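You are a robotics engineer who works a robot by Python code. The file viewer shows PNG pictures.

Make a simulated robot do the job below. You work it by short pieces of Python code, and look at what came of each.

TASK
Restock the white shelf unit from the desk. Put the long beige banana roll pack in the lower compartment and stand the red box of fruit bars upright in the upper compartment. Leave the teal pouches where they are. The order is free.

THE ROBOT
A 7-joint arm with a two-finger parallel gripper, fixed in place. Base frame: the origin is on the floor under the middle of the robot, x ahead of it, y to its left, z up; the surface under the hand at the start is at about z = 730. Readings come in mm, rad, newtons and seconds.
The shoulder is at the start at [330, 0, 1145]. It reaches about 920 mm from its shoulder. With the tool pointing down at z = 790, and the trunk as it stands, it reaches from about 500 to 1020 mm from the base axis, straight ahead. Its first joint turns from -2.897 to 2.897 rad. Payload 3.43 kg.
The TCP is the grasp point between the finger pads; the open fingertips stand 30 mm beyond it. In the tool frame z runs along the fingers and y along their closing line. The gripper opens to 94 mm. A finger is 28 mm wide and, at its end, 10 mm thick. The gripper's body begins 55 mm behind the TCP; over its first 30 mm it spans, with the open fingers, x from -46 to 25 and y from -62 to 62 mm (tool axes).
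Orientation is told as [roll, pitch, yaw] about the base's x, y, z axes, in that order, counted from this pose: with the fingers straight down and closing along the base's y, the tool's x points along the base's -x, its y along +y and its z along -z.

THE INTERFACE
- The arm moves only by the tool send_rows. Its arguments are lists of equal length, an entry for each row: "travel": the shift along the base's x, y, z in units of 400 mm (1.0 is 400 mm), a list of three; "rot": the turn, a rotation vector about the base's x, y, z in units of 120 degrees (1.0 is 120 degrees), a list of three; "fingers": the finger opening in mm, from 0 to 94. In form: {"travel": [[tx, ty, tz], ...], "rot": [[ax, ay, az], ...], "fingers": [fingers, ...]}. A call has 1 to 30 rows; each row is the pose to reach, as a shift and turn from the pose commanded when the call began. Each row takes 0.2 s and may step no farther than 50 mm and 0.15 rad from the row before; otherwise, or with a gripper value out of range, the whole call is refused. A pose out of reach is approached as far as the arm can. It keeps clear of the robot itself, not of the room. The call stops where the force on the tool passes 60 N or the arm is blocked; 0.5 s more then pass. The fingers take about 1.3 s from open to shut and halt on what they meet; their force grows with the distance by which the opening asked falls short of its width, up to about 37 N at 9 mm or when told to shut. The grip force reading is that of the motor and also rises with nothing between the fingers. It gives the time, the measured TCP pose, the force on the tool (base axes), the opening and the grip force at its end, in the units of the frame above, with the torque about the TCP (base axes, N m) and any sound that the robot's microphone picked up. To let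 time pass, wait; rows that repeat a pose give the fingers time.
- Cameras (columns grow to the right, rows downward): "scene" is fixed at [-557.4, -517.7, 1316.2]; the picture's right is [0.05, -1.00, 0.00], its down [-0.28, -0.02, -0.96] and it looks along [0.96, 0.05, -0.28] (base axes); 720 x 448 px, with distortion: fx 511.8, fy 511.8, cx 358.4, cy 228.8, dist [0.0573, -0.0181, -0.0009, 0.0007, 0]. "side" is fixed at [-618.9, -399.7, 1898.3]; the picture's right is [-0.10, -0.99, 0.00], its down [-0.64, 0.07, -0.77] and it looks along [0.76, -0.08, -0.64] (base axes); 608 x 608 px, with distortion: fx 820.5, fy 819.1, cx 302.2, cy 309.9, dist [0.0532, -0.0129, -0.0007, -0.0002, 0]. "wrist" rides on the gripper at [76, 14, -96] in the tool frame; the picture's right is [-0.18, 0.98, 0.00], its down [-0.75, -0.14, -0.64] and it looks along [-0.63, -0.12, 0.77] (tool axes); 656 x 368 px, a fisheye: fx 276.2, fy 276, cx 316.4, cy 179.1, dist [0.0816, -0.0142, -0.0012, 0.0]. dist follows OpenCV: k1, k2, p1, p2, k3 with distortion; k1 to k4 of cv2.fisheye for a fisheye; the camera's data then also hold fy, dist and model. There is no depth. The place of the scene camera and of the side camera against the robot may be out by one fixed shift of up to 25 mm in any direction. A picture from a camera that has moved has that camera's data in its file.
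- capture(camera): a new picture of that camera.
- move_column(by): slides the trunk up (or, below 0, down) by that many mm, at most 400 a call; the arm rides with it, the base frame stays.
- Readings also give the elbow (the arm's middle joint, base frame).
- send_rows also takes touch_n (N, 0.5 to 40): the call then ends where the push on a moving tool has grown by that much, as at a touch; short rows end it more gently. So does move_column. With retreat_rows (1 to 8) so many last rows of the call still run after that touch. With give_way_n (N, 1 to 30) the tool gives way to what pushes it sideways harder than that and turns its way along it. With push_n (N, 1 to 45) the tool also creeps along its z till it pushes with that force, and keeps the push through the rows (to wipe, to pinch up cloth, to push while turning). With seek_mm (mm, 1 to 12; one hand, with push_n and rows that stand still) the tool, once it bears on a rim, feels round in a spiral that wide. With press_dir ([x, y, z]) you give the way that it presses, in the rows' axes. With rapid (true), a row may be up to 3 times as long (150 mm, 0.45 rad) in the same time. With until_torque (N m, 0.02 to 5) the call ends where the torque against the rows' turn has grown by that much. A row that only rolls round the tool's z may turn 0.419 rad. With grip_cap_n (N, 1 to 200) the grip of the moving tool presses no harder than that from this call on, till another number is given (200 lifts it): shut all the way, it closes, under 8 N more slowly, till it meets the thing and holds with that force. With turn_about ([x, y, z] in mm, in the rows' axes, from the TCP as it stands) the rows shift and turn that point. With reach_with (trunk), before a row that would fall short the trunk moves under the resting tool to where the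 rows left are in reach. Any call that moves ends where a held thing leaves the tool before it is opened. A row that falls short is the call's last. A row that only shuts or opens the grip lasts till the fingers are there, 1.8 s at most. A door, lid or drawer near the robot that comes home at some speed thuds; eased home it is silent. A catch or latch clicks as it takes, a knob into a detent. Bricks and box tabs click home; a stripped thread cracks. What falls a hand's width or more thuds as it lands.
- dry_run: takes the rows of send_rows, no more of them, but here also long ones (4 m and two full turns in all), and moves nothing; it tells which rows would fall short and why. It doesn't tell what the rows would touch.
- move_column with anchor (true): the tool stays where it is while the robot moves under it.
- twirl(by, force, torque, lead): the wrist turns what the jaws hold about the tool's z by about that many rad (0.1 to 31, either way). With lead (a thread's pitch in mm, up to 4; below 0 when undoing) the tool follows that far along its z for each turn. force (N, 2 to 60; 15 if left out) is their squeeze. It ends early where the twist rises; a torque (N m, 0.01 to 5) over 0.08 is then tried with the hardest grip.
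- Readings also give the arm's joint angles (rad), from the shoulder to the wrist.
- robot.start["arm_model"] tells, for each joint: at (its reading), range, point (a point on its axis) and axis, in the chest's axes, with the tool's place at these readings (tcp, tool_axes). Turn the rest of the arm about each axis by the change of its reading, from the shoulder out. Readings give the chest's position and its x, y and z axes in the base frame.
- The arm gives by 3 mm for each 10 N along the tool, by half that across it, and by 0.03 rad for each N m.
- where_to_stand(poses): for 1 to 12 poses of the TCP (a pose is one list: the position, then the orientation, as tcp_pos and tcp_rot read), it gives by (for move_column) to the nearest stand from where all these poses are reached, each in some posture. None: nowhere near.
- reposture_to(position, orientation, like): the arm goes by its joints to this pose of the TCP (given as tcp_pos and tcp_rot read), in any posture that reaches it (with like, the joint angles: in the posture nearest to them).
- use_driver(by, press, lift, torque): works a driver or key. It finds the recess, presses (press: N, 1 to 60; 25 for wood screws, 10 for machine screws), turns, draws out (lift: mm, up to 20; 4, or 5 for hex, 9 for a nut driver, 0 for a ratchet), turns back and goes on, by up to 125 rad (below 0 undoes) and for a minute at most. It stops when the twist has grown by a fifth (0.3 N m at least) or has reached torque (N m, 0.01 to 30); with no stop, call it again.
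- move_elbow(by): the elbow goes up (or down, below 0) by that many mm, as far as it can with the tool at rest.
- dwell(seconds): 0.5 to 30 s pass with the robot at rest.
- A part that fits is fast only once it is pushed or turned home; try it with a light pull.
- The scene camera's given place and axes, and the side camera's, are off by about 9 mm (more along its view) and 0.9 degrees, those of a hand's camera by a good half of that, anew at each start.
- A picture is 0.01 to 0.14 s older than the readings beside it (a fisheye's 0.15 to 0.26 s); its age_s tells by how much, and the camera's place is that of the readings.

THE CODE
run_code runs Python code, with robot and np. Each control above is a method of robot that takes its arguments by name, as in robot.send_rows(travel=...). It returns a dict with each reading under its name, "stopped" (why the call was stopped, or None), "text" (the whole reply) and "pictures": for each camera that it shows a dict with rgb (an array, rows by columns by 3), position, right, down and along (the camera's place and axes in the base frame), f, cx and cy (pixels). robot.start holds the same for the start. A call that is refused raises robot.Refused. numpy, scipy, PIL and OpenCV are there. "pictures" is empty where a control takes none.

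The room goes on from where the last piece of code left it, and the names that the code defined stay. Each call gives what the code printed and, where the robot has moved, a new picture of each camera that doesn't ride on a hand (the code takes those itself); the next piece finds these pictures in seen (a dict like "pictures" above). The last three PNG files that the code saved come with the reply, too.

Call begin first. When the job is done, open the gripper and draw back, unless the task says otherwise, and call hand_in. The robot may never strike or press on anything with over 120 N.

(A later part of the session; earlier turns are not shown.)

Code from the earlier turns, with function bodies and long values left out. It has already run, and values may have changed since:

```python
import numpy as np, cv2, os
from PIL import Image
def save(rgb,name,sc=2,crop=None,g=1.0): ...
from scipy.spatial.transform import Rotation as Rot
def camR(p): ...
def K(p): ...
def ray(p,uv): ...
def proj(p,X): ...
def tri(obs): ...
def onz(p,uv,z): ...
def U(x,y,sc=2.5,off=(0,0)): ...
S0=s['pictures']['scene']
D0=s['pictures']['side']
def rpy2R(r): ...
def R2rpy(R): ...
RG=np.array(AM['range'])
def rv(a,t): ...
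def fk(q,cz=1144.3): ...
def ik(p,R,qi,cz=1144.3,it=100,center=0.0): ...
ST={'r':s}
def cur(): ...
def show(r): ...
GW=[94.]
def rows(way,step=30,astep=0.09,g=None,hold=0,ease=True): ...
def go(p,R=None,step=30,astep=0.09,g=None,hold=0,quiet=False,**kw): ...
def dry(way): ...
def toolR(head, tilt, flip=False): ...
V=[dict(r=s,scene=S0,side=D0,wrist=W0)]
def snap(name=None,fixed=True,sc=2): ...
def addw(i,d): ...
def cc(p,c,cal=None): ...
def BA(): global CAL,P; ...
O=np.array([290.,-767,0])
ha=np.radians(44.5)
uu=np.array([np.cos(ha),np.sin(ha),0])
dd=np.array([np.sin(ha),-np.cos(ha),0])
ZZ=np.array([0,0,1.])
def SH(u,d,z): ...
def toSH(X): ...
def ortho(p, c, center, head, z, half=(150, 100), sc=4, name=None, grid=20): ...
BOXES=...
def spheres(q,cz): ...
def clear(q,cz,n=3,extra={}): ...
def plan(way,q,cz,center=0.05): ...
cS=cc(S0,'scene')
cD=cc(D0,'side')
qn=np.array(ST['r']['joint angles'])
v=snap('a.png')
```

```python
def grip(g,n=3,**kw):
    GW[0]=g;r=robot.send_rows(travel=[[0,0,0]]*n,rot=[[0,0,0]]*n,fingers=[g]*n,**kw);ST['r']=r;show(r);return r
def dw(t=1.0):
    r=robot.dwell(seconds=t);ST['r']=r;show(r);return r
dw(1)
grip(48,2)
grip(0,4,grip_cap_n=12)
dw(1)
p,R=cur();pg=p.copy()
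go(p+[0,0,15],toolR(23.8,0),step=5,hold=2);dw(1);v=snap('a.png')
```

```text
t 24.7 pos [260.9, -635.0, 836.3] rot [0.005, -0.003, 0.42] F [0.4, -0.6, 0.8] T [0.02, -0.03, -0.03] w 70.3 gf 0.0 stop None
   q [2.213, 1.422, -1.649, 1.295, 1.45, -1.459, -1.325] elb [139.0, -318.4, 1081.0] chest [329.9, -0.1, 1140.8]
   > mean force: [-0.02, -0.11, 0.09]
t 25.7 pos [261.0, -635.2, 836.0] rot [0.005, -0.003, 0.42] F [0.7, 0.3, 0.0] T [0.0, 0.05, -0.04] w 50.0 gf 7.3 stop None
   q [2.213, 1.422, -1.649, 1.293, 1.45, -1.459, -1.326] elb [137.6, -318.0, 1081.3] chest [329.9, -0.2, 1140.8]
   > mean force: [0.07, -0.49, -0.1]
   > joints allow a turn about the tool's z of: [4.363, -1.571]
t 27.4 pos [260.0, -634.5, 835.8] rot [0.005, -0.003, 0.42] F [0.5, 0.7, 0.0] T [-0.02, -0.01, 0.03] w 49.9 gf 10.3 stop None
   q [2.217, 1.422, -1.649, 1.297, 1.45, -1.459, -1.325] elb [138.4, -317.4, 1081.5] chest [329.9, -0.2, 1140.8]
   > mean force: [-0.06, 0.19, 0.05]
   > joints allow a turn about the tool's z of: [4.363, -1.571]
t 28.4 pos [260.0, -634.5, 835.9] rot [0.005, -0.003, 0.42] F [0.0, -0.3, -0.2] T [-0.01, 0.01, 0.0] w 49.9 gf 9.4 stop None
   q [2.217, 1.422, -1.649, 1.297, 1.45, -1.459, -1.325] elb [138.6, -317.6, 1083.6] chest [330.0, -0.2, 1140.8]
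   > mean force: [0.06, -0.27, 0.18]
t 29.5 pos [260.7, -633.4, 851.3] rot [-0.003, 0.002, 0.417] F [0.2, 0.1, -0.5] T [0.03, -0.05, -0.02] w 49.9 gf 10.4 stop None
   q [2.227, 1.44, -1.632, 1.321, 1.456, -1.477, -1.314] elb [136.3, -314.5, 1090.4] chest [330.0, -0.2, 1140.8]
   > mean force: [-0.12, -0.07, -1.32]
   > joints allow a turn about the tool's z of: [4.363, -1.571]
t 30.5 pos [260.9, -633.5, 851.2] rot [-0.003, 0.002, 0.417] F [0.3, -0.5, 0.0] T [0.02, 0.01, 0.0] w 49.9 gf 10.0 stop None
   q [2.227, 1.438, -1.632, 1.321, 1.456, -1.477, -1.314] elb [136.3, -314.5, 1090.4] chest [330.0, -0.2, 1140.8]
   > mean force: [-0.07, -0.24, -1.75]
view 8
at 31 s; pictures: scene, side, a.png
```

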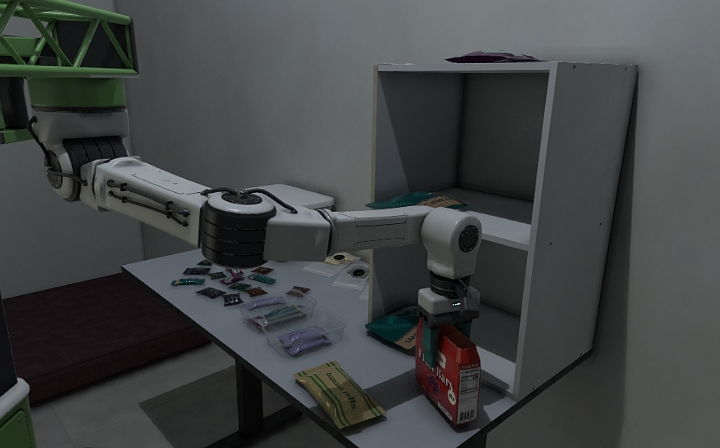

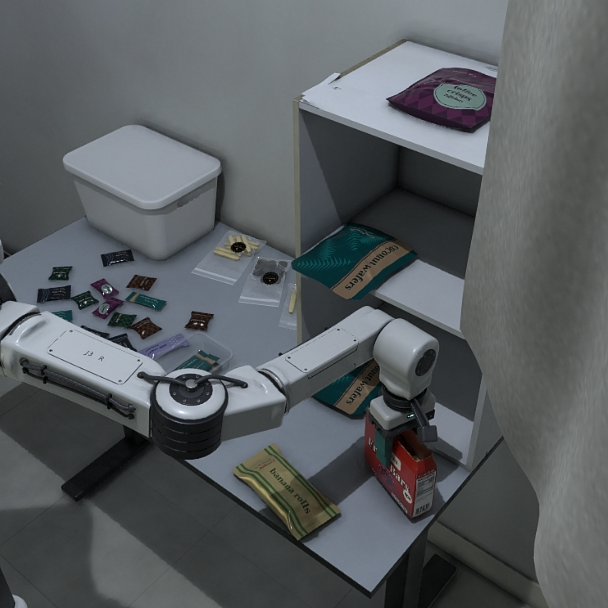

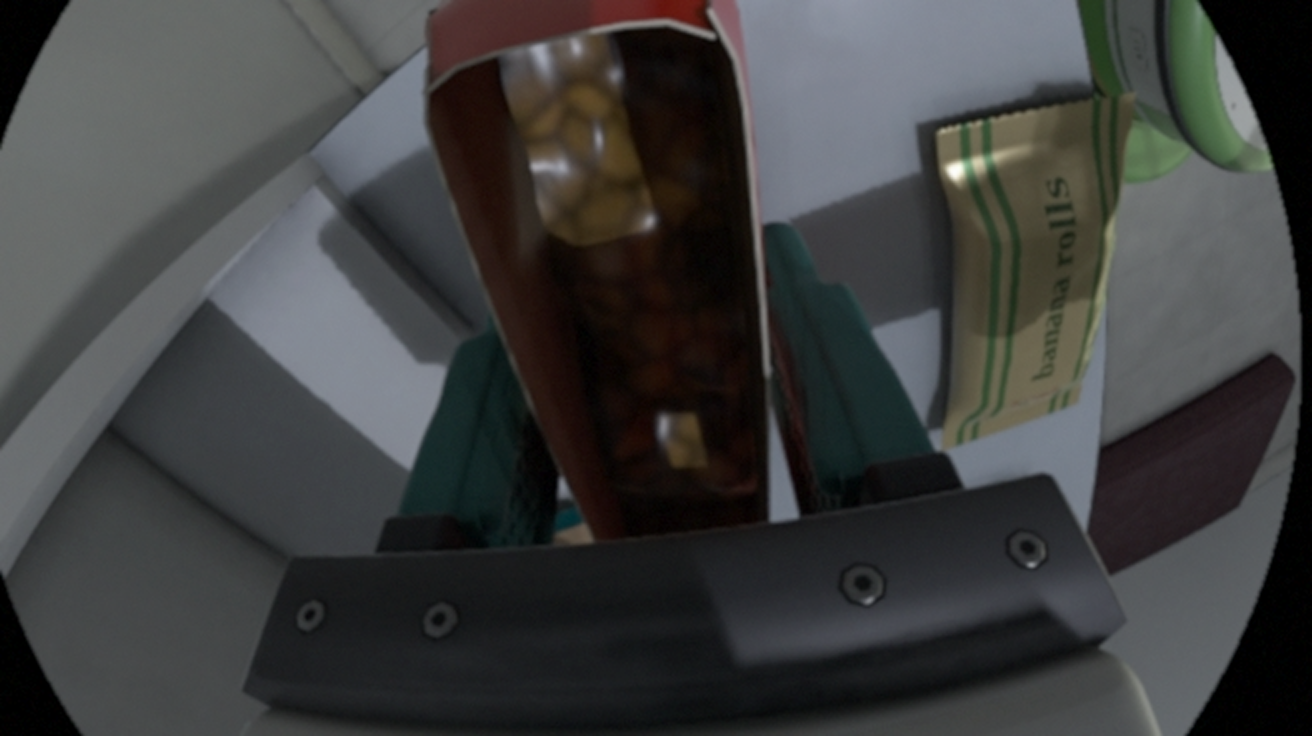

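```python
HD=-45.5
go(SH(66,-110,853),toolR(HD,0),step=10,astep=0.06,hold=2)
go(SH(66,-110,842),toolR(HD,0),step=5,hold=2)
go(SH(66,-110,830),toolR(HD,0),step=1.2,touch_n=2.0)
dw(1);v=snap('a.png')
```

```text
t 35.7 pos [259.9, -641.6, 852.5] rot [-0.001, 0.002, -0.792] F [0.7, -0.4, -1.6] T [-0.02, 0.02, -0.01] w 49.9 gf 10.1 stop None
   q [2.199, 1.424, -1.59, 1.265, 1.435, -1.51, -0.134] elb [144.8, -319.4, 1085.3] chest [330.9, -0.2, 1139.5]
   > mean force: [-0.06, 0.05, -1.95]
   > joints allow a turn about the tool's z of: [3.142, -2.793]
t 36.8 pos [259.9, -644.5, 842.1] rot [0.001, 0.0, -0.801] F [-0.4, 0.0, -2.0] T [0.04, 0.0, -0.04] w 49.9 gf 10.4 stop None
   q [2.19, 1.407, -1.595, 1.246, 1.424, -1.496, -0.138] elb [147.4, -319.9, 1078.5] chest [330.9, -0.2, 1139.5]
   > mean force: [0.49, 0.18, -1.4]
   > joints allow a turn about the tool's z of: [3.142, -2.793]
t 39.1 pos [259.7, -642.3, 835.6] rot [-0.001, 0.001, -0.792] F [0.5, -0.2, -1.8] T [-0.02, 0.01, -0.01] w 49.9 gf 10.4 stop stopped in row 9: the force on the tool changed by as much as was asked; the commanded pose now lies on the row's line, as far along as the tool got
   q [2.194, 1.396, -1.599, 1.25, 1.414, -1.489, -0.145] elb [147.3, -318.1, 1071.0] chest [330.9, -0.2, 1139.4]
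   > joints allow a turn about the tool's z of: [3.142, -2.793]
   > stopped in row 9: the force on the tool changed by as much as was asked; the commanded pose now lies on the row's line, as far along as the tool got
t 40.1 pos [259.7, -642.4, 835.8] rot [-0.001, 0.001, -0.792] F [0.0, 0.1, -1.6] T [-0.01, 0.01, 0.0] w 49.9 gf 10.2 stop None
   q [2.194, 1.396, -1.599, 1.25, 1.414, -1.489, -0.145] elb [147.3, -318.1, 1071.0] chest [330.9, -0.2, 1139.5]
   > mean force: [0.01, 0.03, -1.4]
view 9
at 41 s; pictures: scene, side, a.png
```

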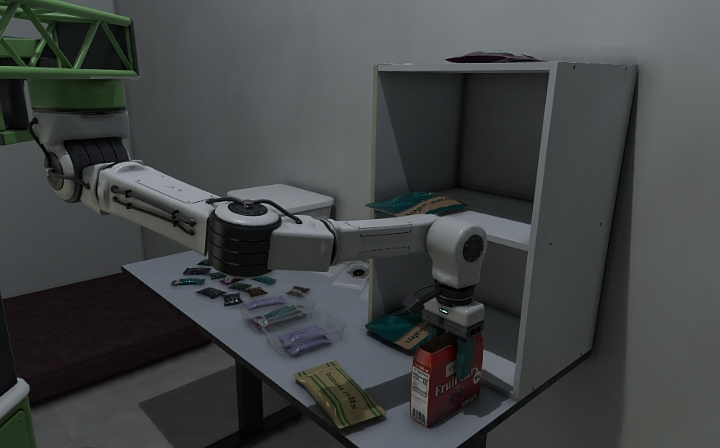

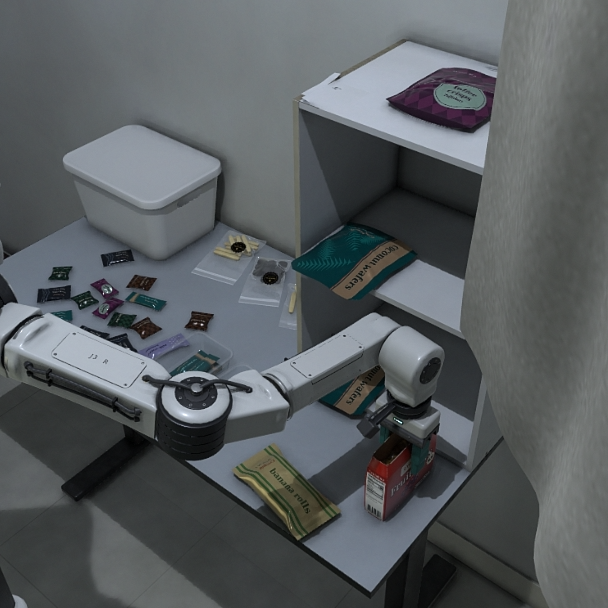

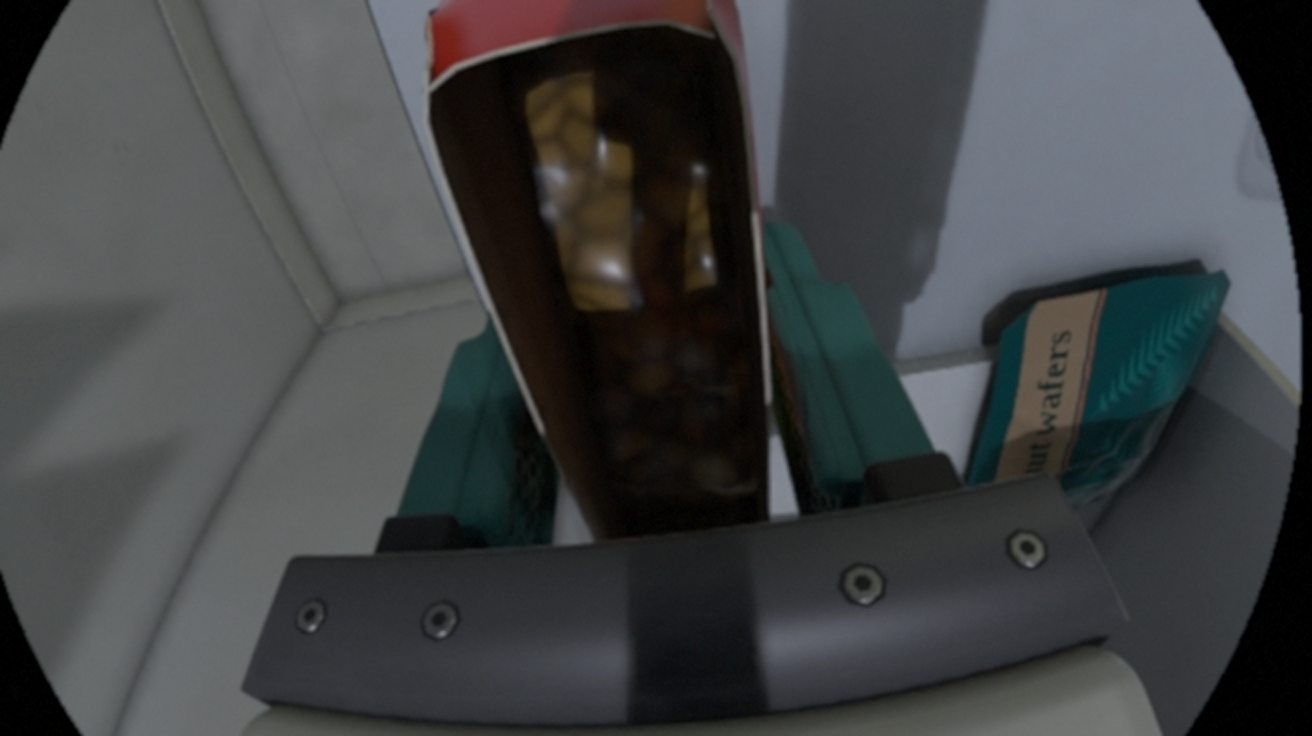

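```python
p,R=cur()
go(p+[0,0,-0.8],R,step=1,hold=1,quiet=True);dw(0.5)
grip(60,2);grip(80,2)
pbox=cur()[0].copy();print(toSH(pbox))
go(SH(66,-110,925),toolR(HD,0),step=12,hold=1)
v=snap('a.png')
def selfmotion(p,R,q,cz,n=14,st=0.18):
    q,e,a=ik(p,R,q,cz,center=0.0);out=[q]
    for sg in (1,-1):
        qq=q.copy();prev=None
        for i in range(n):
            P_,Rc,pts,axs=fk(qq,cz);J=np.vstack([np.cross(axs,P_-pts).T/300,axs.T]);nv=np.linalg.svd(J)[2][-1]
            nv*=sg*np.sign(nv[2]) if prev is None else np.sign(nv@prev);prev=nv
            qq,e,a=ik(p,R,qq+st*nv,cz)
            if e>1 or a>0.01 or np.any(np.abs(qq-RG.T)<1e-3):break
            out.append(qq) if sg>0 else out.insert(0,qq)
    for qq in out[::2]:print(qq,fk(qq,cz)[2][3].round(0),clear(qq,cz,3))
qn=np.array(ST['r']['joint angles'])
qq=plan([(SH(66,-220,900),toolR(HD,30)),(SH(66,-220,850),toolR(HD,63)),(SH(66,-153,820),toolR(HD,63))],qn,1140,center=0)
selfmotion(SH(66,-153,820),toolR(HD,63),qq,1140)
qq=plan([(SH(66,-153,1150),toolR(HD,63)),(SH(100,80,1125),toolR(HD,63))],qq,1140,center=0)
selfmotion(SH(100,80,1125),toolR(HD,63),qq,1140)
```

```text
t 41.6 pos [259.6, -642.5, 835.6] rot [-0.001, 0.001, -0.792] F [0.2, 0.0, 0.4] T [-0.03, -0.03, -0.02] w 49.9 gf 10.3 stop None
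   q [2.194, 1.396, -1.599, 1.248, 1.414, -1.489, -0.145] elb [147.6, -320.0, 1075.2] chest [330.8, -0.2, 1139.5]
   > mean force: [-0.06, -0.45, -0.11]
t 42.6 pos [259.9, -640.8, 834.6] rot [-0.001, 0.001, -0.792] F [0.0, 0.4, -0.7] T [0.0, 0.01, 0.02] w 59.9 gf 0.1 stop None
   q [2.196, 1.395, -1.6, 1.251, 1.412, -1.489, -0.143] elb [147.7, -318.4, 1073.9] chest [330.9, -0.1, 1139.5]
   > mean force: [-0.07, 0.0, 0.13]
   > joints allow a turn about the tool's z of: [3.142, -2.793]
t 43.6 pos [260.0, -641.0, 834.3] rot [-0.001, 0.001, -0.792] F [0.4, -0.1, -0.4] T [0.01, 0.01, 0.02] w 79.7 gf 0.1 stop None
   q [2.194, 1.395, -1.6, 1.25, 1.412, -1.489, -0.143] elb [146.8, -318.2, 1070.4] chest [330.8, -0.2, 1139.5]
   > mean force: [-0.01, -0.04, -0.07]
   > joints allow a turn about the tool's z of: [3.142, -2.793]
[  66.92 -110.9   834.3 ]
t 46.2 pos [260.5, -645.1, 923.7] rot [-0.001, 0.001, -0.792] F [-0.2, 0.0, -1.0] T [0.02, 0.0, -0.01] w 79.7 gf 0.1 stop None
   q [2.201, 1.529, -1.515, 1.285, 1.515, -1.613, -0.127] elb [143.2, -319.1, 1117.1] chest [329.8, 0.6, 1131.9]
   > joints allow a turn about the tool's z of: [3.142, -2.793]
view 10
[  66. -220.  900.] q [ 2.77  1.26 -1.45  1.83  1.4  -1.25 -0.2 ] err 0.0 0.0 elb [  14. -164. 1031.] [(182, 'pouchU', 'hand'), (192, 'desk', 'cam'), (213, 'wallR', 'hand')] worst (63, 'pouchU', 'wrist')
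[  66. -220.  850.] q [ 2.86  0.69 -1.14  1.79  1.37 -1.13 -0.69] err 1.0 0.002 elb [ 102. -102.  864.] [(73, 'desk', 'cam'), (238, 'pouchL', 'hand'), (240, 'pouchU', 'hand')] worst (73, 'desk', 'cam')
[  66. -153.  820.] q [ 2.69  0.7  -1.14  1.66  1.32 -1.   -0.69] err 0.0 0.0 elb [ 119. -141.  867.] [(32, 'desk', 'cam'), (172, 'pouchL', 'hand'), (185, 'wallR', 'hand')] worst (32, 'desk', 'cam')
[ 2.63  1.51 -1.98  1.51  2.83 -0.28 -1.43] [  25. -211. 1104.] [(32, 'desk', 'cam'), (172, 'pouchL', 'hand'), (185, 'wallR', 'hand')]
[ 2.67  1.47 -1.94  1.57  2.56 -0.27 -1.21] [  20. -200. 1088.] [(32, 'desk', 'cam'), (172, 'pouchL', 'hand'), (185, 'wallR', 'hand')]
[ 2.7   1.41 -1.89  1.61  2.29 -0.27 -0.99] [  17. -188. 1069.] [(32, 'desk', 'cam'), (172, 'pouchL', 'hand'), (185, 'wallR', 'hand')]
[ 2.74  1.33 -1.83  1.65  2.02 -0.32 -0.8 ] [  16. -174. 1041.] [(32, 'desk', 'cam'), (172, 'pouchL', 'hand'), (185, 'wallR', 'hand')]
[ 2.78  1.2  -1.73  1.66  1.77 -0.44 -0.67] [  23. -157.  999.] [(32, 'desk', 'cam'), (172, 'pouchL', 'hand'), (185, 'wallR', 'hand')]
[ 2.8   1.03 -1.56  1.67  1.58 -0.63 -0.63] [  45. -143.  948.] [(32, 'desk', 'cam'), (172, 'pouchL', 'hand'), (185, 'wallR', 'hand')]
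[ 2.77  0.85 -1.37  1.67  1.44 -0.82 -0.65] [  79. -138.  902.] [(32, 'desk', 'cam'), (172, 'pouchL', 'hand'), (185, 'wallR', 'hand')]
[ 2.69  0.7  -1.14  1.66  1.32 -1.   -0.69] [ 119. -141.  867.] [(32, 'desk', 'cam'), (172, 'pouchL', 'hand'), (185, 'wallR', 'hand')]
[ 2.56  0.59 -0.89  1.65  1.22 -1.15 -0.74] [ 158. -149.  845.] [(32, 'desk', 'cam'), (172, 'pouchL', 'hand'), (173, 'tubs', 'elbow')]
[ 2.39  0.52 -0.63  1.65  1.13 -1.27 -0.79] [ 192. -160.  833.] [(32, 'desk', 'cam'), (137, 'tubs', 'elbow'), (172, 'pouchL', 'hand')]
[ 2.2   0.48 -0.36  1.64  1.06 -1.37 -0.85] [ 222. -171.  827.] [(32, 'desk', 'cam'), (107, 'tubs', 'elbow'), (172, 'pouchL', 'hand')]
[ 2.01  0.47 -0.08  1.63  0.98 -1.46 -0.9 ] [ 249. -184.  826.] [(32, 'desk', 'cam'), (79, 'tubs', 'elbow'), (172, 'pouchL', 'hand')]
[ 1.81  0.48  0.19  1.62  0.9  -1.54 -0.96] [ 276. -198.  829.] [(32, 'desk', 'cam'), (54, 'tubs', 'elbow'), (172, 'pouchL', 'hand')]
[ 1.63  0.53  0.46  1.61  0.8  -1.62 -1.03] [ 303. -215.  836.] [(31, 'tubs', 'elbow'), (32, 'desk', 'cam'), (172, 'pouchL', 'hand')]
[ 1.47  0.6   0.71  1.59  0.68 -1.71 -1.13] [ 331. -236.  851.] [(21, 'tubs', 'elbow'), (32, 'desk', 'cam'), (172, 'pouchL', 'hand')]
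[  66. -153. 1150.] q [ 2.58  1.22 -0.86  1.83  1.5  -1.23 -0.15] err 0.0 0.0 elb [  44. -213. 1034.] [(185, 'wallR', 'hand'), (191, 'pouchU', 'hand'), (208, 'top', 'hand')] worst (73, 'desk', 'cam')
[ 100.   80. 1125.] q [ 2.1   1.33 -0.98  1.4   1.27 -0.99 -0.08] err 0.0 0.0 elb [ 175. -333. 1074.] [(33, 'wallR', 'hand'), (52, 'mid', 'cam'), (63, 'pouchU', 'cam')] worst (29, 'wallR', 'hand')
[ 2.1   2.05 -1.98  1.26  2.75 -0.34 -0.66] [ 190. -308. 1297.] [(33, 'wallR', 'hand'), (45, 'top', 'wrist'), (52, 'mid', 'cam')]
[ 2.15  1.99 -1.89  1.31  2.48 -0.33 -0.46] [ 174. -308. 1282.] [(33, 'wallR', 'hand'), (52, 'mid', 'cam'), (55, 'top', 'wrist')]
[ 2.18  1.92 -1.79  1.36  2.21 -0.36 -0.27] [ 159. -309. 1261.] [(33, 'wallR', 'hand'), (52, 'mid', 'cam'), (63, 'pouchU', 'cam')]
[ 2.21  1.83 -1.67  1.39  1.94 -0.43 -0.12] [ 145. -311. 1230.] [(33, 'wallR', 'hand'), (52, 'mid', 'cam'), (63, 'pouchU', 'cam')]
[ 2.22  1.69 -1.5   1.4   1.71 -0.56 -0.03] [ 138. -316. 1187.] [(33, 'wallR', 'hand'), (52, 'mid', 'cam'), (63, 'pouchU', 'cam')]
[ 2.2   1.54 -1.31  1.41  1.51 -0.73 -0.02] [ 142. -322. 1139.] [(33, 'wallR', 'hand'), (52, 'mid', 'cam'), (63, 'pouchU', 'cam')]
[ 2.14  1.4  -1.09  1.4   1.35 -0.9  -0.05] [ 161. -329. 1093.] [(33, 'wallR', 'hand'), (52, 'mid', 'cam'), (63, 'pouchU', 'cam')]
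[ 2.04  1.28 -0.87  1.39  1.2  -1.07 -0.12] [ 192. -336. 1056.] [(33, 'wallR', 'hand'), (52, 'mid', 'cam'), (63, 'pouchU', 'cam')]
[ 1.92  1.19 -0.63  1.37  1.05 -1.22 -0.2 ] [ 229. -342. 1030.] [(33, 'wallR', 'hand'), (52, 'mid', 'cam'), (63, 'pouchU', 'cam')]
[ 1.78  1.14 -0.39  1.35  0.91 -1.35 -0.29] [ 271. -347. 1016.] [(33, 'wallR', 'hand'), (52, 'mid', 'cam'), (63, 'pouchU', 'cam')]
[ 1.64  1.12 -0.14  1.33  0.75 -1.45 -0.4 ] [ 313. -351. 1013.] [(33, 'wallR', 'hand'), (52, 'mid', 'cam'), (59, 'top', 'wrist')]
[ 1.49  1.14  0.11  1.3   0.59 -1.54 -0.51] [ 354. -353. 1020.] [(33, 'wallR', 'hand'), (52, 'mid', 'cam'), (53, 'top', 'wrist')]
[ 1.37  1.2   0.34  1.26  0.42 -1.6  -0.64] [ 392. -354. 1037.] [(33, 'wallR', 'hand'), (46, 'top', 'wrist'), (47, 'pouchU', 'fore')]
[ 1.26  1.28  0.57  1.22  0.23 -1.63 -0.78] [ 424. -354. 1063.] [(33, 'wallR', 'hand'), (35, 'pouchU', 'fore'), (41, 'top', 'wrist')]
at 47 s; pictures: scene, side, a.png
```

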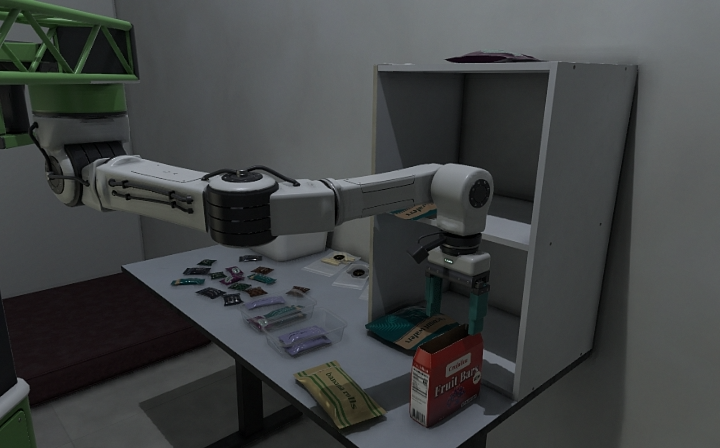

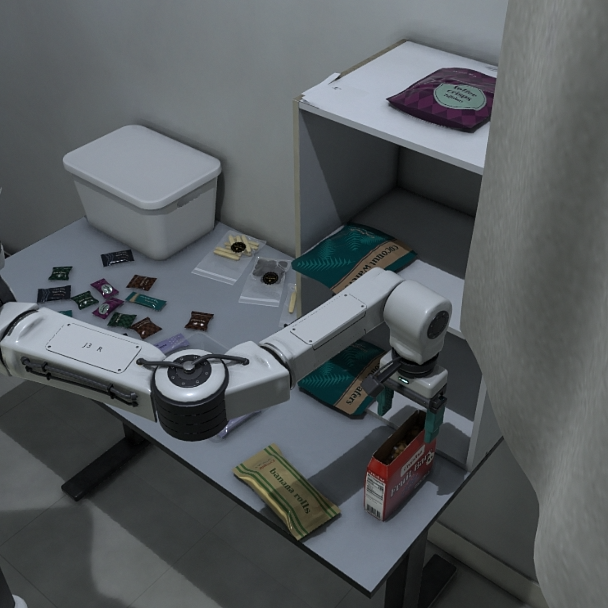

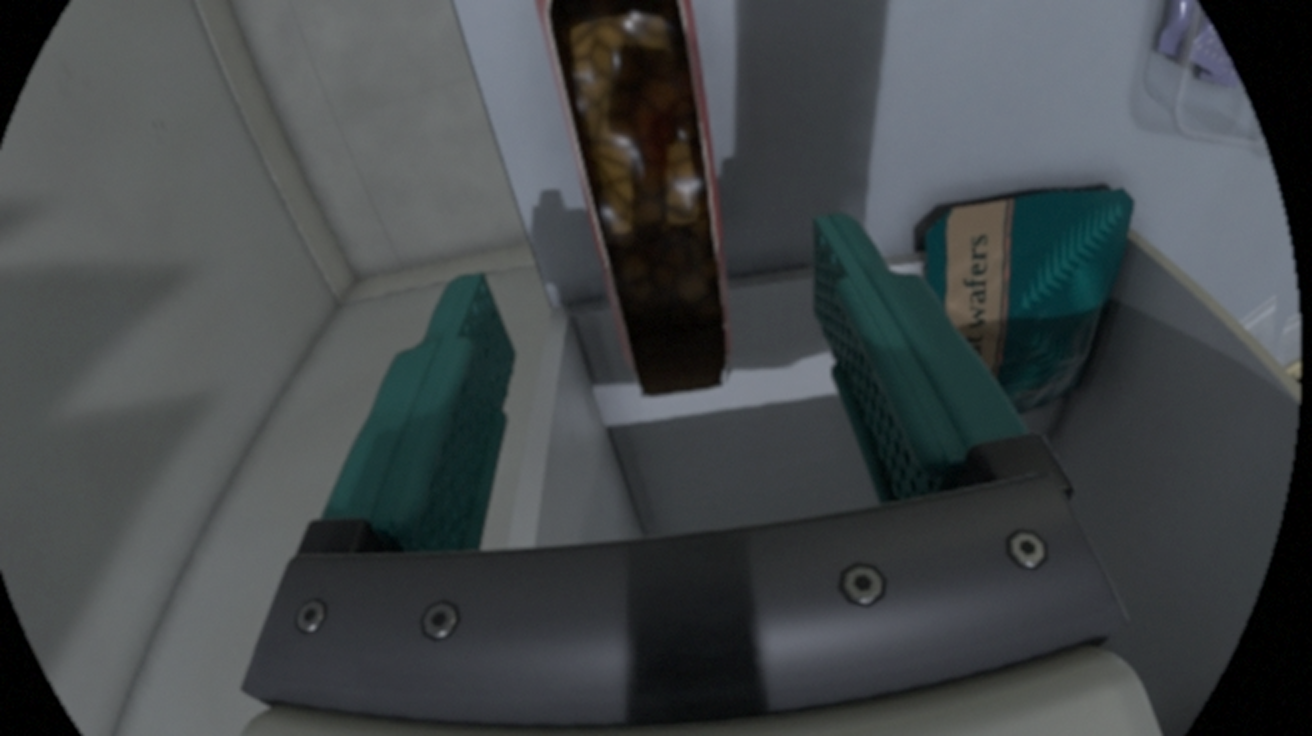

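```python
def chk(): 
    r=ST['r'];print('   shelf coords',toSH(r['tcp_pos']).round(1),clear(np.array(r['joint angles']),r['chest position'][2]))
dry([(SH(66,-200,925),toolR(HD,30)),(SH(66,-215,880),toolR(HD,62)),(SH(66,-153,822),toolR(HD,62))])
go(SH(66,-200,925),toolR(HD,30),step=15,astep=0.07);chk()
go(SH(66,-215,890),toolR(HD,62),step=15,astep=0.06,hold=2);chk()
v=snap('a.png')
```

```text
every row is in reach
t 48.8 pos [195.9, -576.5, 926.0] rot [0.004, -0.531, -0.799] F [-0.6, 0.1, 0.4] T [0.05, -0.02, -0.04] w 79.7 gf 0.0 stop None
   q [2.717, 1.299, -1.388, 1.819, 1.429, -1.286, -0.155] elb [18.8, -180.9, 1039.8] chest [329.7, 0.7, 1132.1]
   > joints allow a turn about the tool's z of: [3.142, -2.793]
   shelf coords [  66.4 -201.8  926. ] [(159, 'pouchU', 'hand'), (193, 'mid', 'hand'), (193, 'wallR', 'hand')]
t 52.8 pos [185.9, -567.4, 890.1] rot [-0.002, -1.08, -0.791] F [-0.4, 0.5, 0.1] T [0.03, -0.02, -0.04] w 79.7 gf 0.0 stop None
   q [2.311, 0.515, -0.33, 1.836, 1.11, -1.585, -0.705] elb [193.8, -165.2, 825.8] chest [329.7, 0.7, 1131.9]
   > mean force: [-0.32, -0.08, 0.03]
   > joints allow a turn about the tool's z of: [3.84, -2.269]
   shelf coords [  65.7 -215.3  890.1] [(110, 'desk', 'cam'), (127, 'tubs', 'elbow'), (218, 'pouchU', 'hand')]
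view 11
at 53 s; pictures: scene, side, a.png
```

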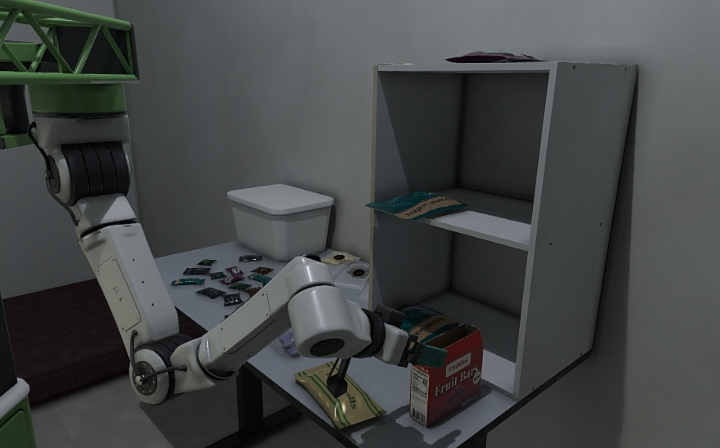

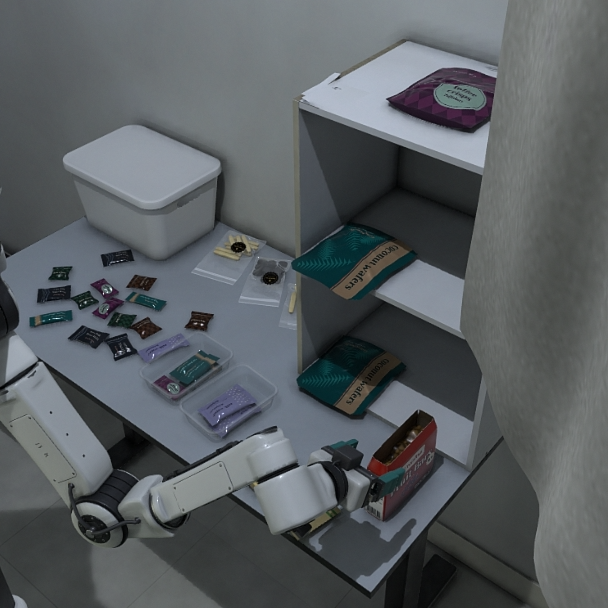

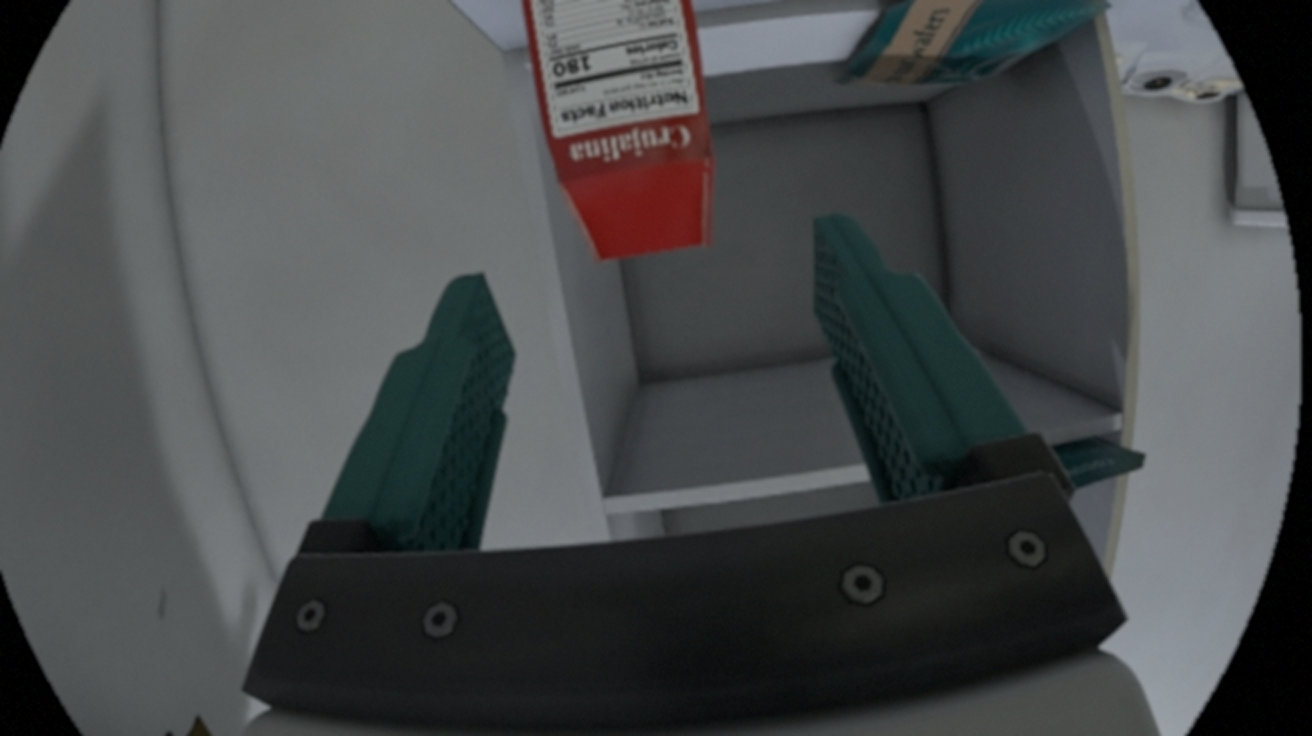

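```python
def onplane(p,uv,pt,n):
    o,d=ray(p,uv);return o+d*((pt-o)@n)/(d@n)
cw=cc(V[11]['wrist'],'wrist')
for uv in [(598,260),(708,245)]:print('top',toSH(onplane(cw,U(*uv,2),SH(0,-177,0),dd)))
for uv in [(560,180),(711,158),(527,20),(694,10)]:print('body',toSH(onplane(cw,U(*uv,2),SH(0,-182,0),dd)))
r=robot.move_elbow(by=60);ST['r']=r;show(r);chk()
go(SH(66,-200,848),toolR(HD,62),step=10,hold=1);chk()
v=snap('a.png')
```

```text
top [  52.16 -177.    868.58]
top [  82.35 -177.    869.33]
body [  46.56 -182.    845.81]
body [  86.44 -182.    847.05]
body [  44.75 -182.    799.95]
body [  88.92 -182.    806.75]
t 55.1 pos [186.6, -567.5, 890.6] rot [-0.002, -1.079, -0.792] F [-0.6, 0.1, -0.1] T [0.01, 0.02, -0.04] w 79.7 gf 0.0 stop None
   q [2.82, 0.749, -1.086, 1.855, 1.358, -1.183, -0.567] elb [88.8, -114.4, 871.6] chest [329.7, -0.3, 1133.0]
   shelf coords [  66.1 -214.8  890.6] [(111, 'desk', 'cam'), (216, 'pouchU', 'hand'), (244, 'wallR', 'hand')]
t 56.4 pos [196.9, -578.2, 847.3] rot [-0.002, -1.079, -0.791] F [-0.1, -0.3, 0.0] T [0.0, 0.0, 0.0] w 79.7 gf 0.1 stop None
   q [2.705, 0.623, -0.949, 1.778, 1.267, -1.241, -0.674] elb [134.2, -124.8, 843.2] chest [329.2, -0.2, 1131.0]
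   > joints allow a turn about the tool's z of: [3.665, -2.269]
   shelf coords [  65.9 -199.9  847.3] [(66, 'desk', 'cam'), (205, 'tubs', 'elbow'), (220, 'pouchL', 'hand')]
view 12
at 57 s; pictures: scene, side, a.png
```

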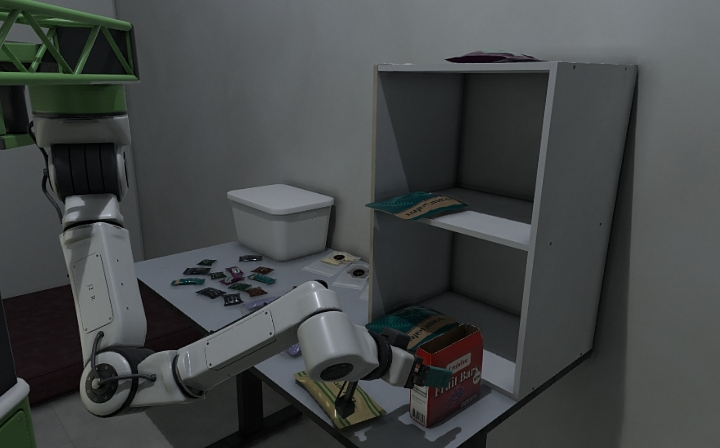

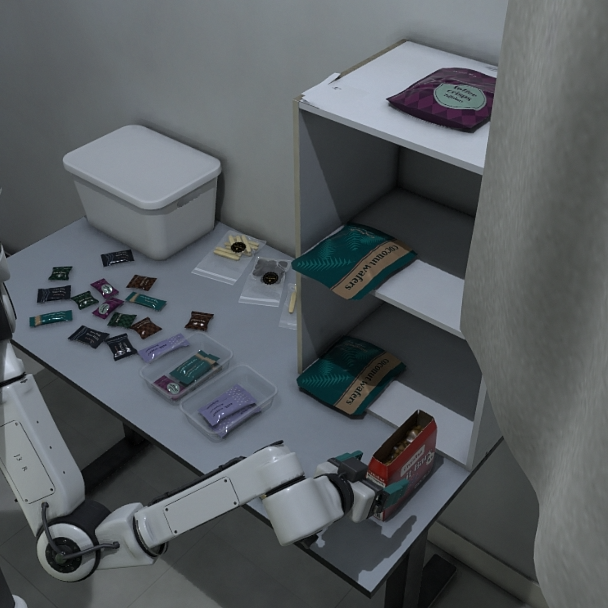

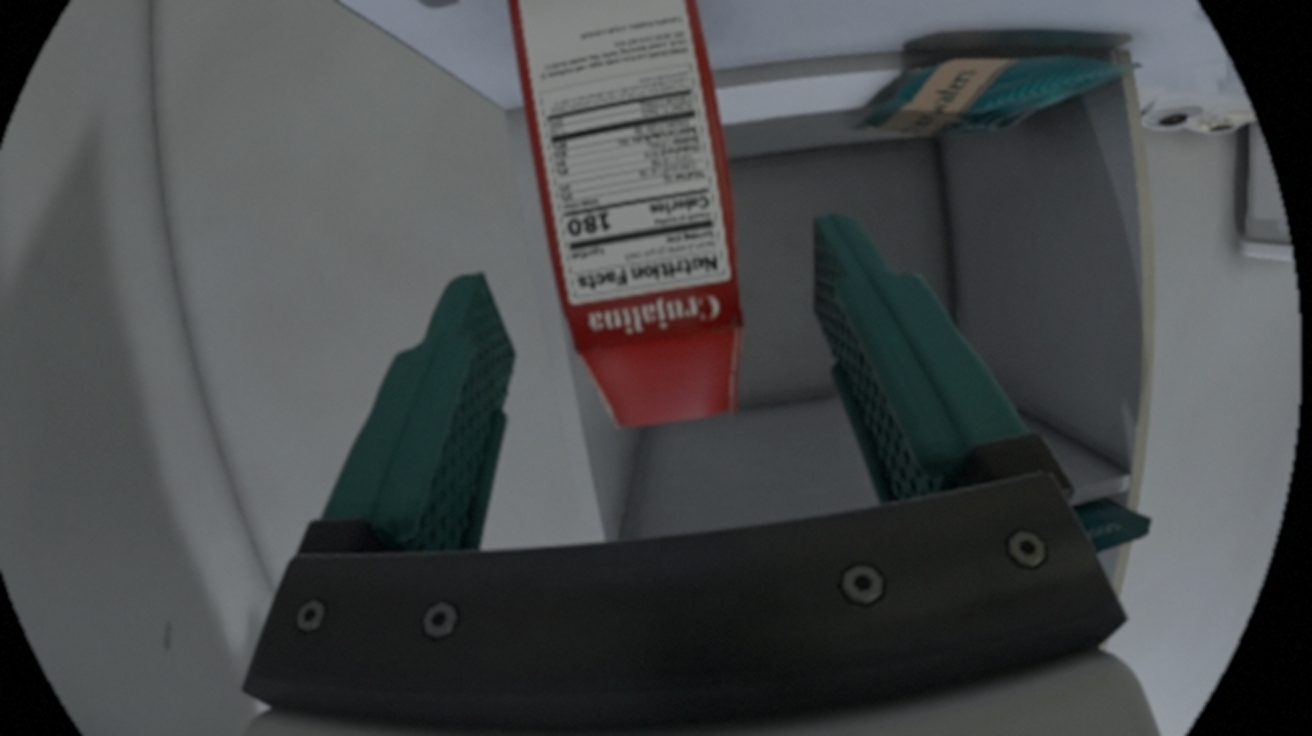

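```python
r=go(SH(66.8,-153,823),toolR(HD,62),step=5,hold=2,touch_n=3);chk()
v=snap('a.png')
if not r['stopped']:
    grip(56,2);grip(0,4,grip_cap_n=20);dw(1);v=snap('b.png')
    save(v['scene']['rgb'],'c.png',4,crop=(270,270,530,448),g=0.7)
```

```text
t 59.9 pos [229.7, -610.7, 821.7] rot [-0.002, -1.078, -0.789] F [0.4, -0.1, -0.3] T [0.03, -0.01, 0.01] w 79.7 gf 0.1 stop None
   q [2.517, 0.581, -0.824, 1.676, 1.176, -1.211, -0.714] elb [166.1, -157.6, 836.3] chest [329.0, -0.8, 1131.2]
   > mean force: [-0.27, -0.03, 0.0]
   > joints allow a turn about the tool's z of: [3.84, -2.269]
   shelf coords [  66.5 -153.7  821.7] [(37, 'desk', 'cam'), (162, 'tubs', 'elbow'), (172, 'pouchL', 'hand')]
view 13
t 62.5 pos [229.8, -611.2, 822.0] rot [0.0, -1.078, -0.793] F [-0.3, -0.1, -0.1] T [0.02, -0.02, -0.02] w 56.2 gf 0.1 stop None
   q [2.515, 0.581, -0.822, 1.676, 1.176, -1.211, -0.714] elb [166.1, -157.6, 836.3] chest [329.0, -0.8, 1131.2]
   > mean force: [-0.01, -0.02, 0.06]
   > joints allow a turn about the tool's z of: [3.84, -2.269]
t 64.1 pos [230.1, -611.4, 823.6] rot [0.001, -1.077, -0.796] F [0.2, 0.0, 0.7] T [0.01, -0.02, -0.01] w 49.6 gf 17.1 stop None
   q [2.515, 0.581, -0.822, 1.672, 1.176, -1.211, -0.712] elb [166.1, -157.6, 836.3] chest [329.0, -0.8, 1131.2]
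   > mean force: [-0.11, 0.12, 0.45]
   > joints allow a turn about the tool's z of: [3.84, -2.269]
t 65.1 pos [230.1, -611.4, 823.6] rot [0.001, -1.077, -0.796] F [0.3, -1.1, 1.0] T [0.05, -0.01, -0.03] w 49.6 gf 16.8 stop None
   q [2.515, 0.581, -0.822, 1.672, 1.176, -1.211, -0.712] elb [166.1, -157.6, 836.3] chest [329.0, -0.8, 1131.2]
   > mean force: [0.06, -0.26, 1.25]
view 14
at 66 s; pictures: scene, side, a.png, b.png, c.png
```

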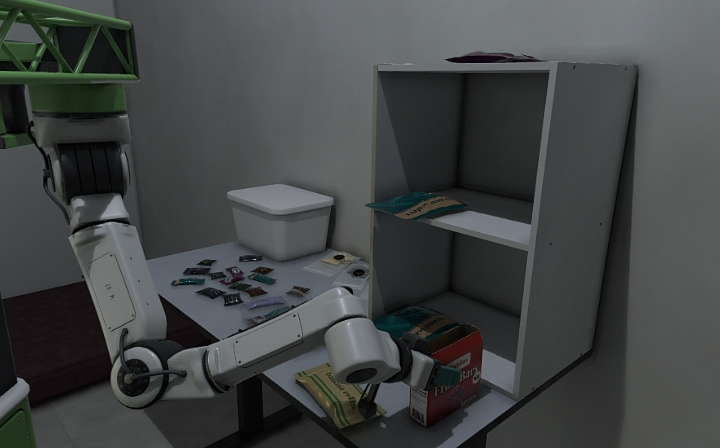

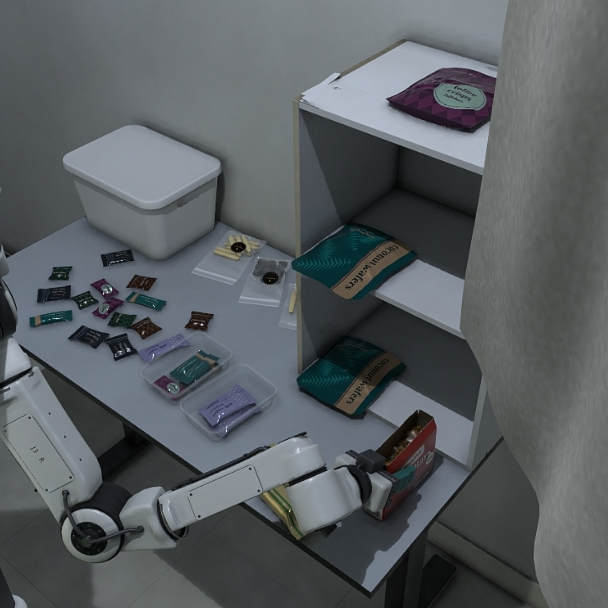

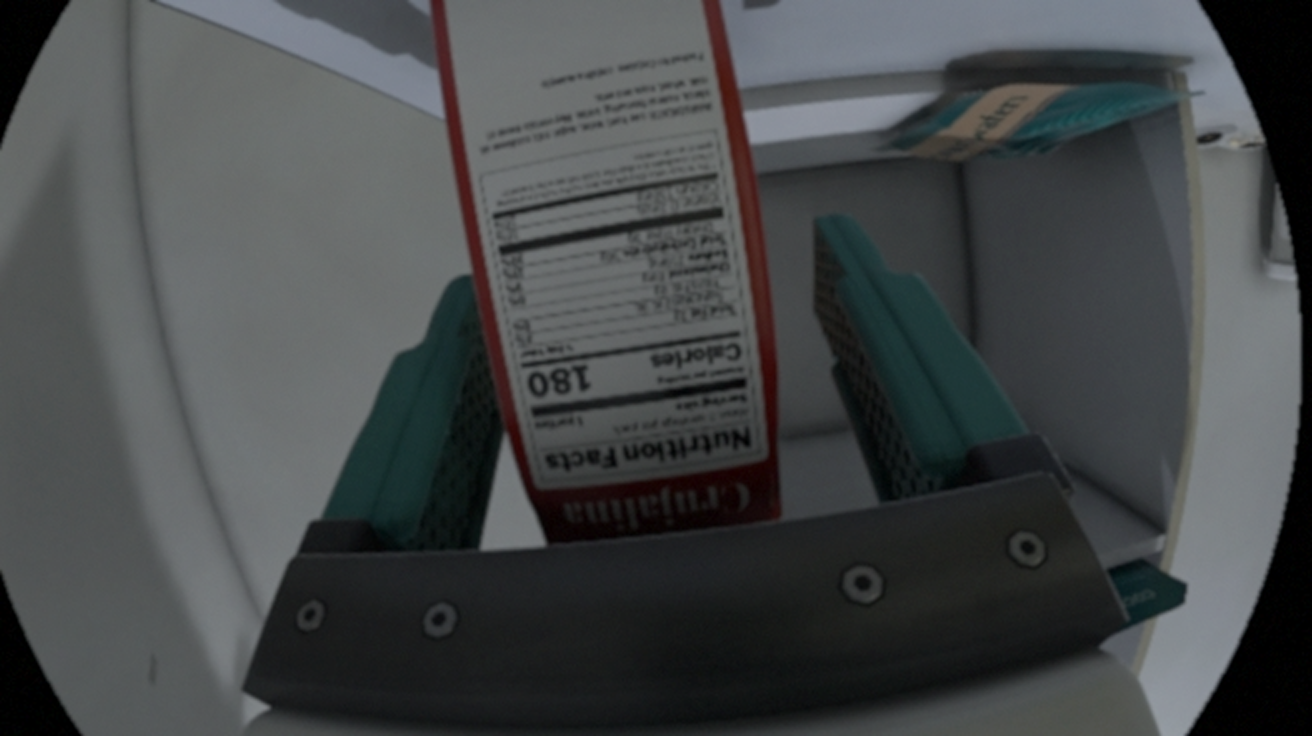

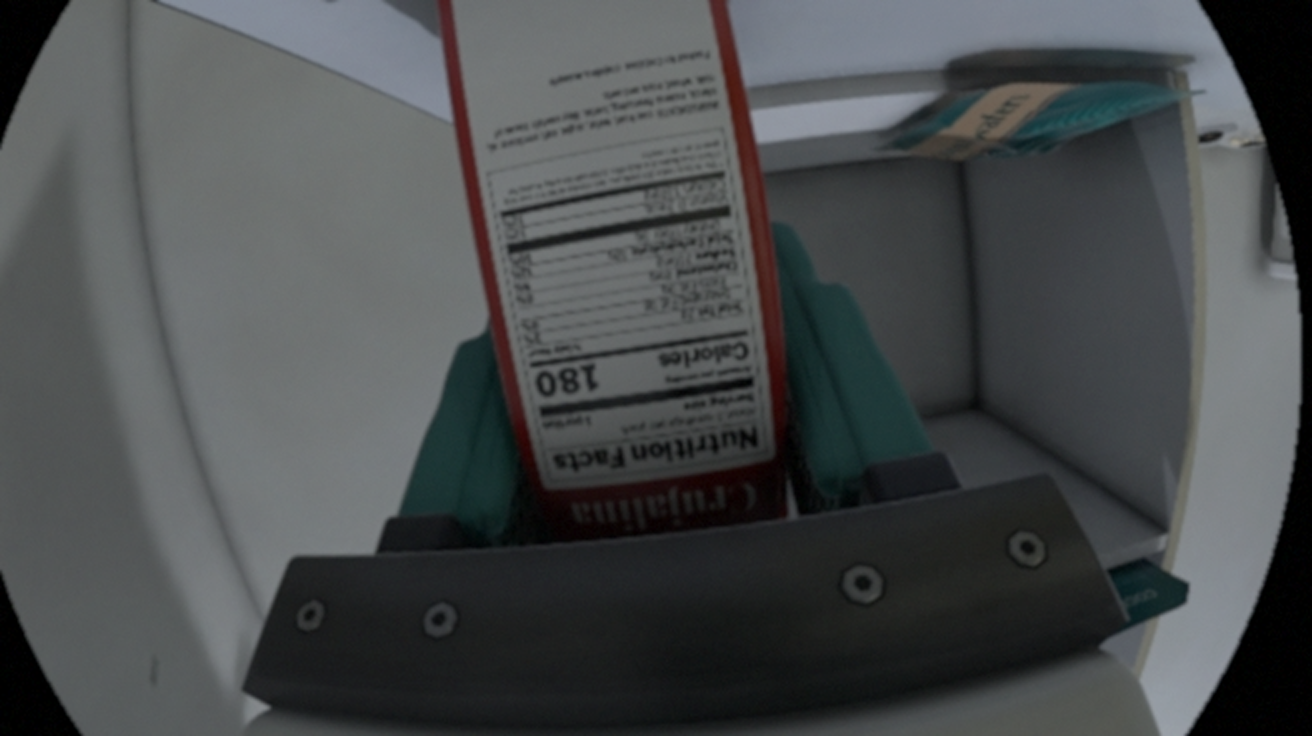

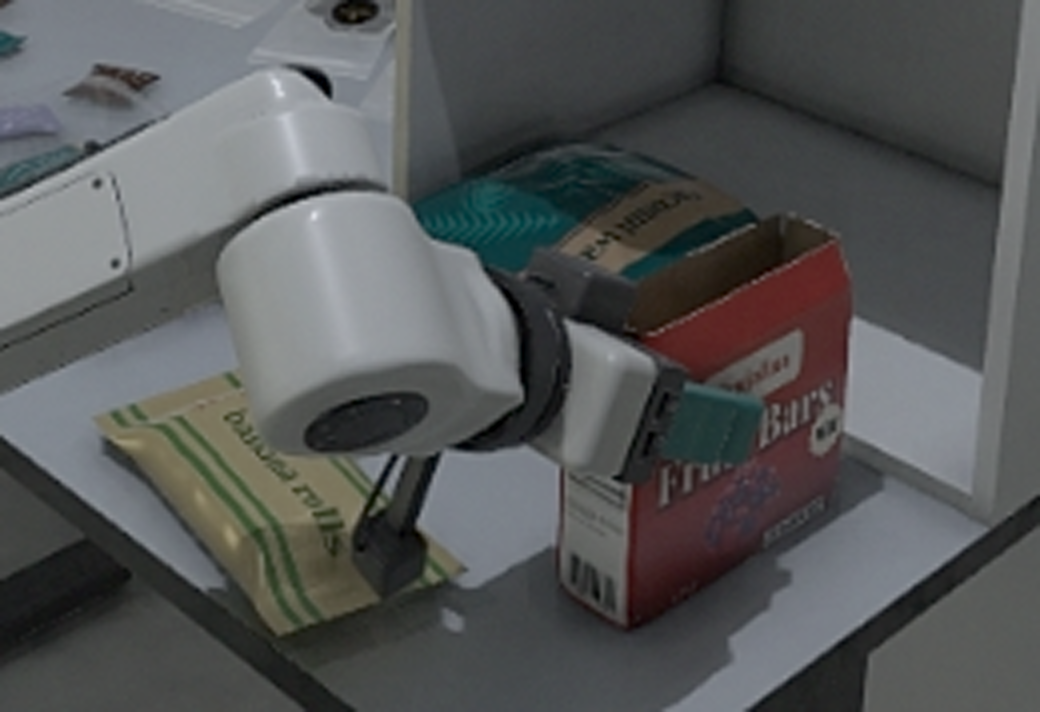

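```python
vg=V[-1];Rb=toolR(HD,61.8)
go(SH(67,-155,863),Rb,step=6,hold=2);dw(1.5);chk();v=snap('a.png')
save(v['scene']['rgb'],'c.png',4,crop=(270,270,530,448),g=0.7)
def slip(v1,v2,box=(240,60,380,250)):
    a=cv2.cvtColor(np.array(v1['wrist']['rgb']),cv2.COLOR_RGB2GRAY);b=cv2.cvtColor(np.array(v2['wrist']['rgb']),cv2.COLOR_RGB2GRAY)
    t=a[box[1]:box[3],box[0]:box[2]];m=cv2.matchTemplate(b,t,cv2.TM_CCOEFF_NORMED);_,mx,_,loc=cv2.minMaxLoc(m);print('shift px',loc[0]-box[0],loc[1]-box[1],round(mx,2))
slip(vg,v,(270,90,360,230))
```

```text
t 67.9 pos [229.7, -609.2, 862.2] rot [0.002, -1.088, -0.795] F [-0.1, -0.2, -1.8] T [0.02, 0.03, 0.03] w 49.2 gf 18.1 stop None
   q [2.508, 0.611, -0.792, 1.74, 1.178, -1.26, -0.635] elb [156.1, -161.0, 842.6] chest [329.0, -0.8, 1131.2]
   > mean force: [0.24, -0.06, -1.11]
   > joints allow a turn about the tool's z of: [3.665, -2.443]
t 69.4 pos [229.7, -609.2, 862.2] rot [0.002, -1.088, -0.795] F [0.9, -0.2, -2.0] T [0.04, 0.05, 0.04] w 49.2 gf 18.4 stop None
   q [2.508, 0.611, -0.792, 1.74, 1.178, -1.26, -0.635] elb [156.1, -161.0, 842.6] chest [329.0, -0.8, 1131.2]
   > mean force: [-0.08, -0.12, -1.64]
   shelf coords [  67.6 -154.8  862.2] [(75, 'desk', 'cam'), (164, 'tubs', 'elbow'), (182, 'pouchU', 'hand')]
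view 15
shift px 4 -16 0.56
at 70 s; pictures: scene, side, a.png, c.png
```

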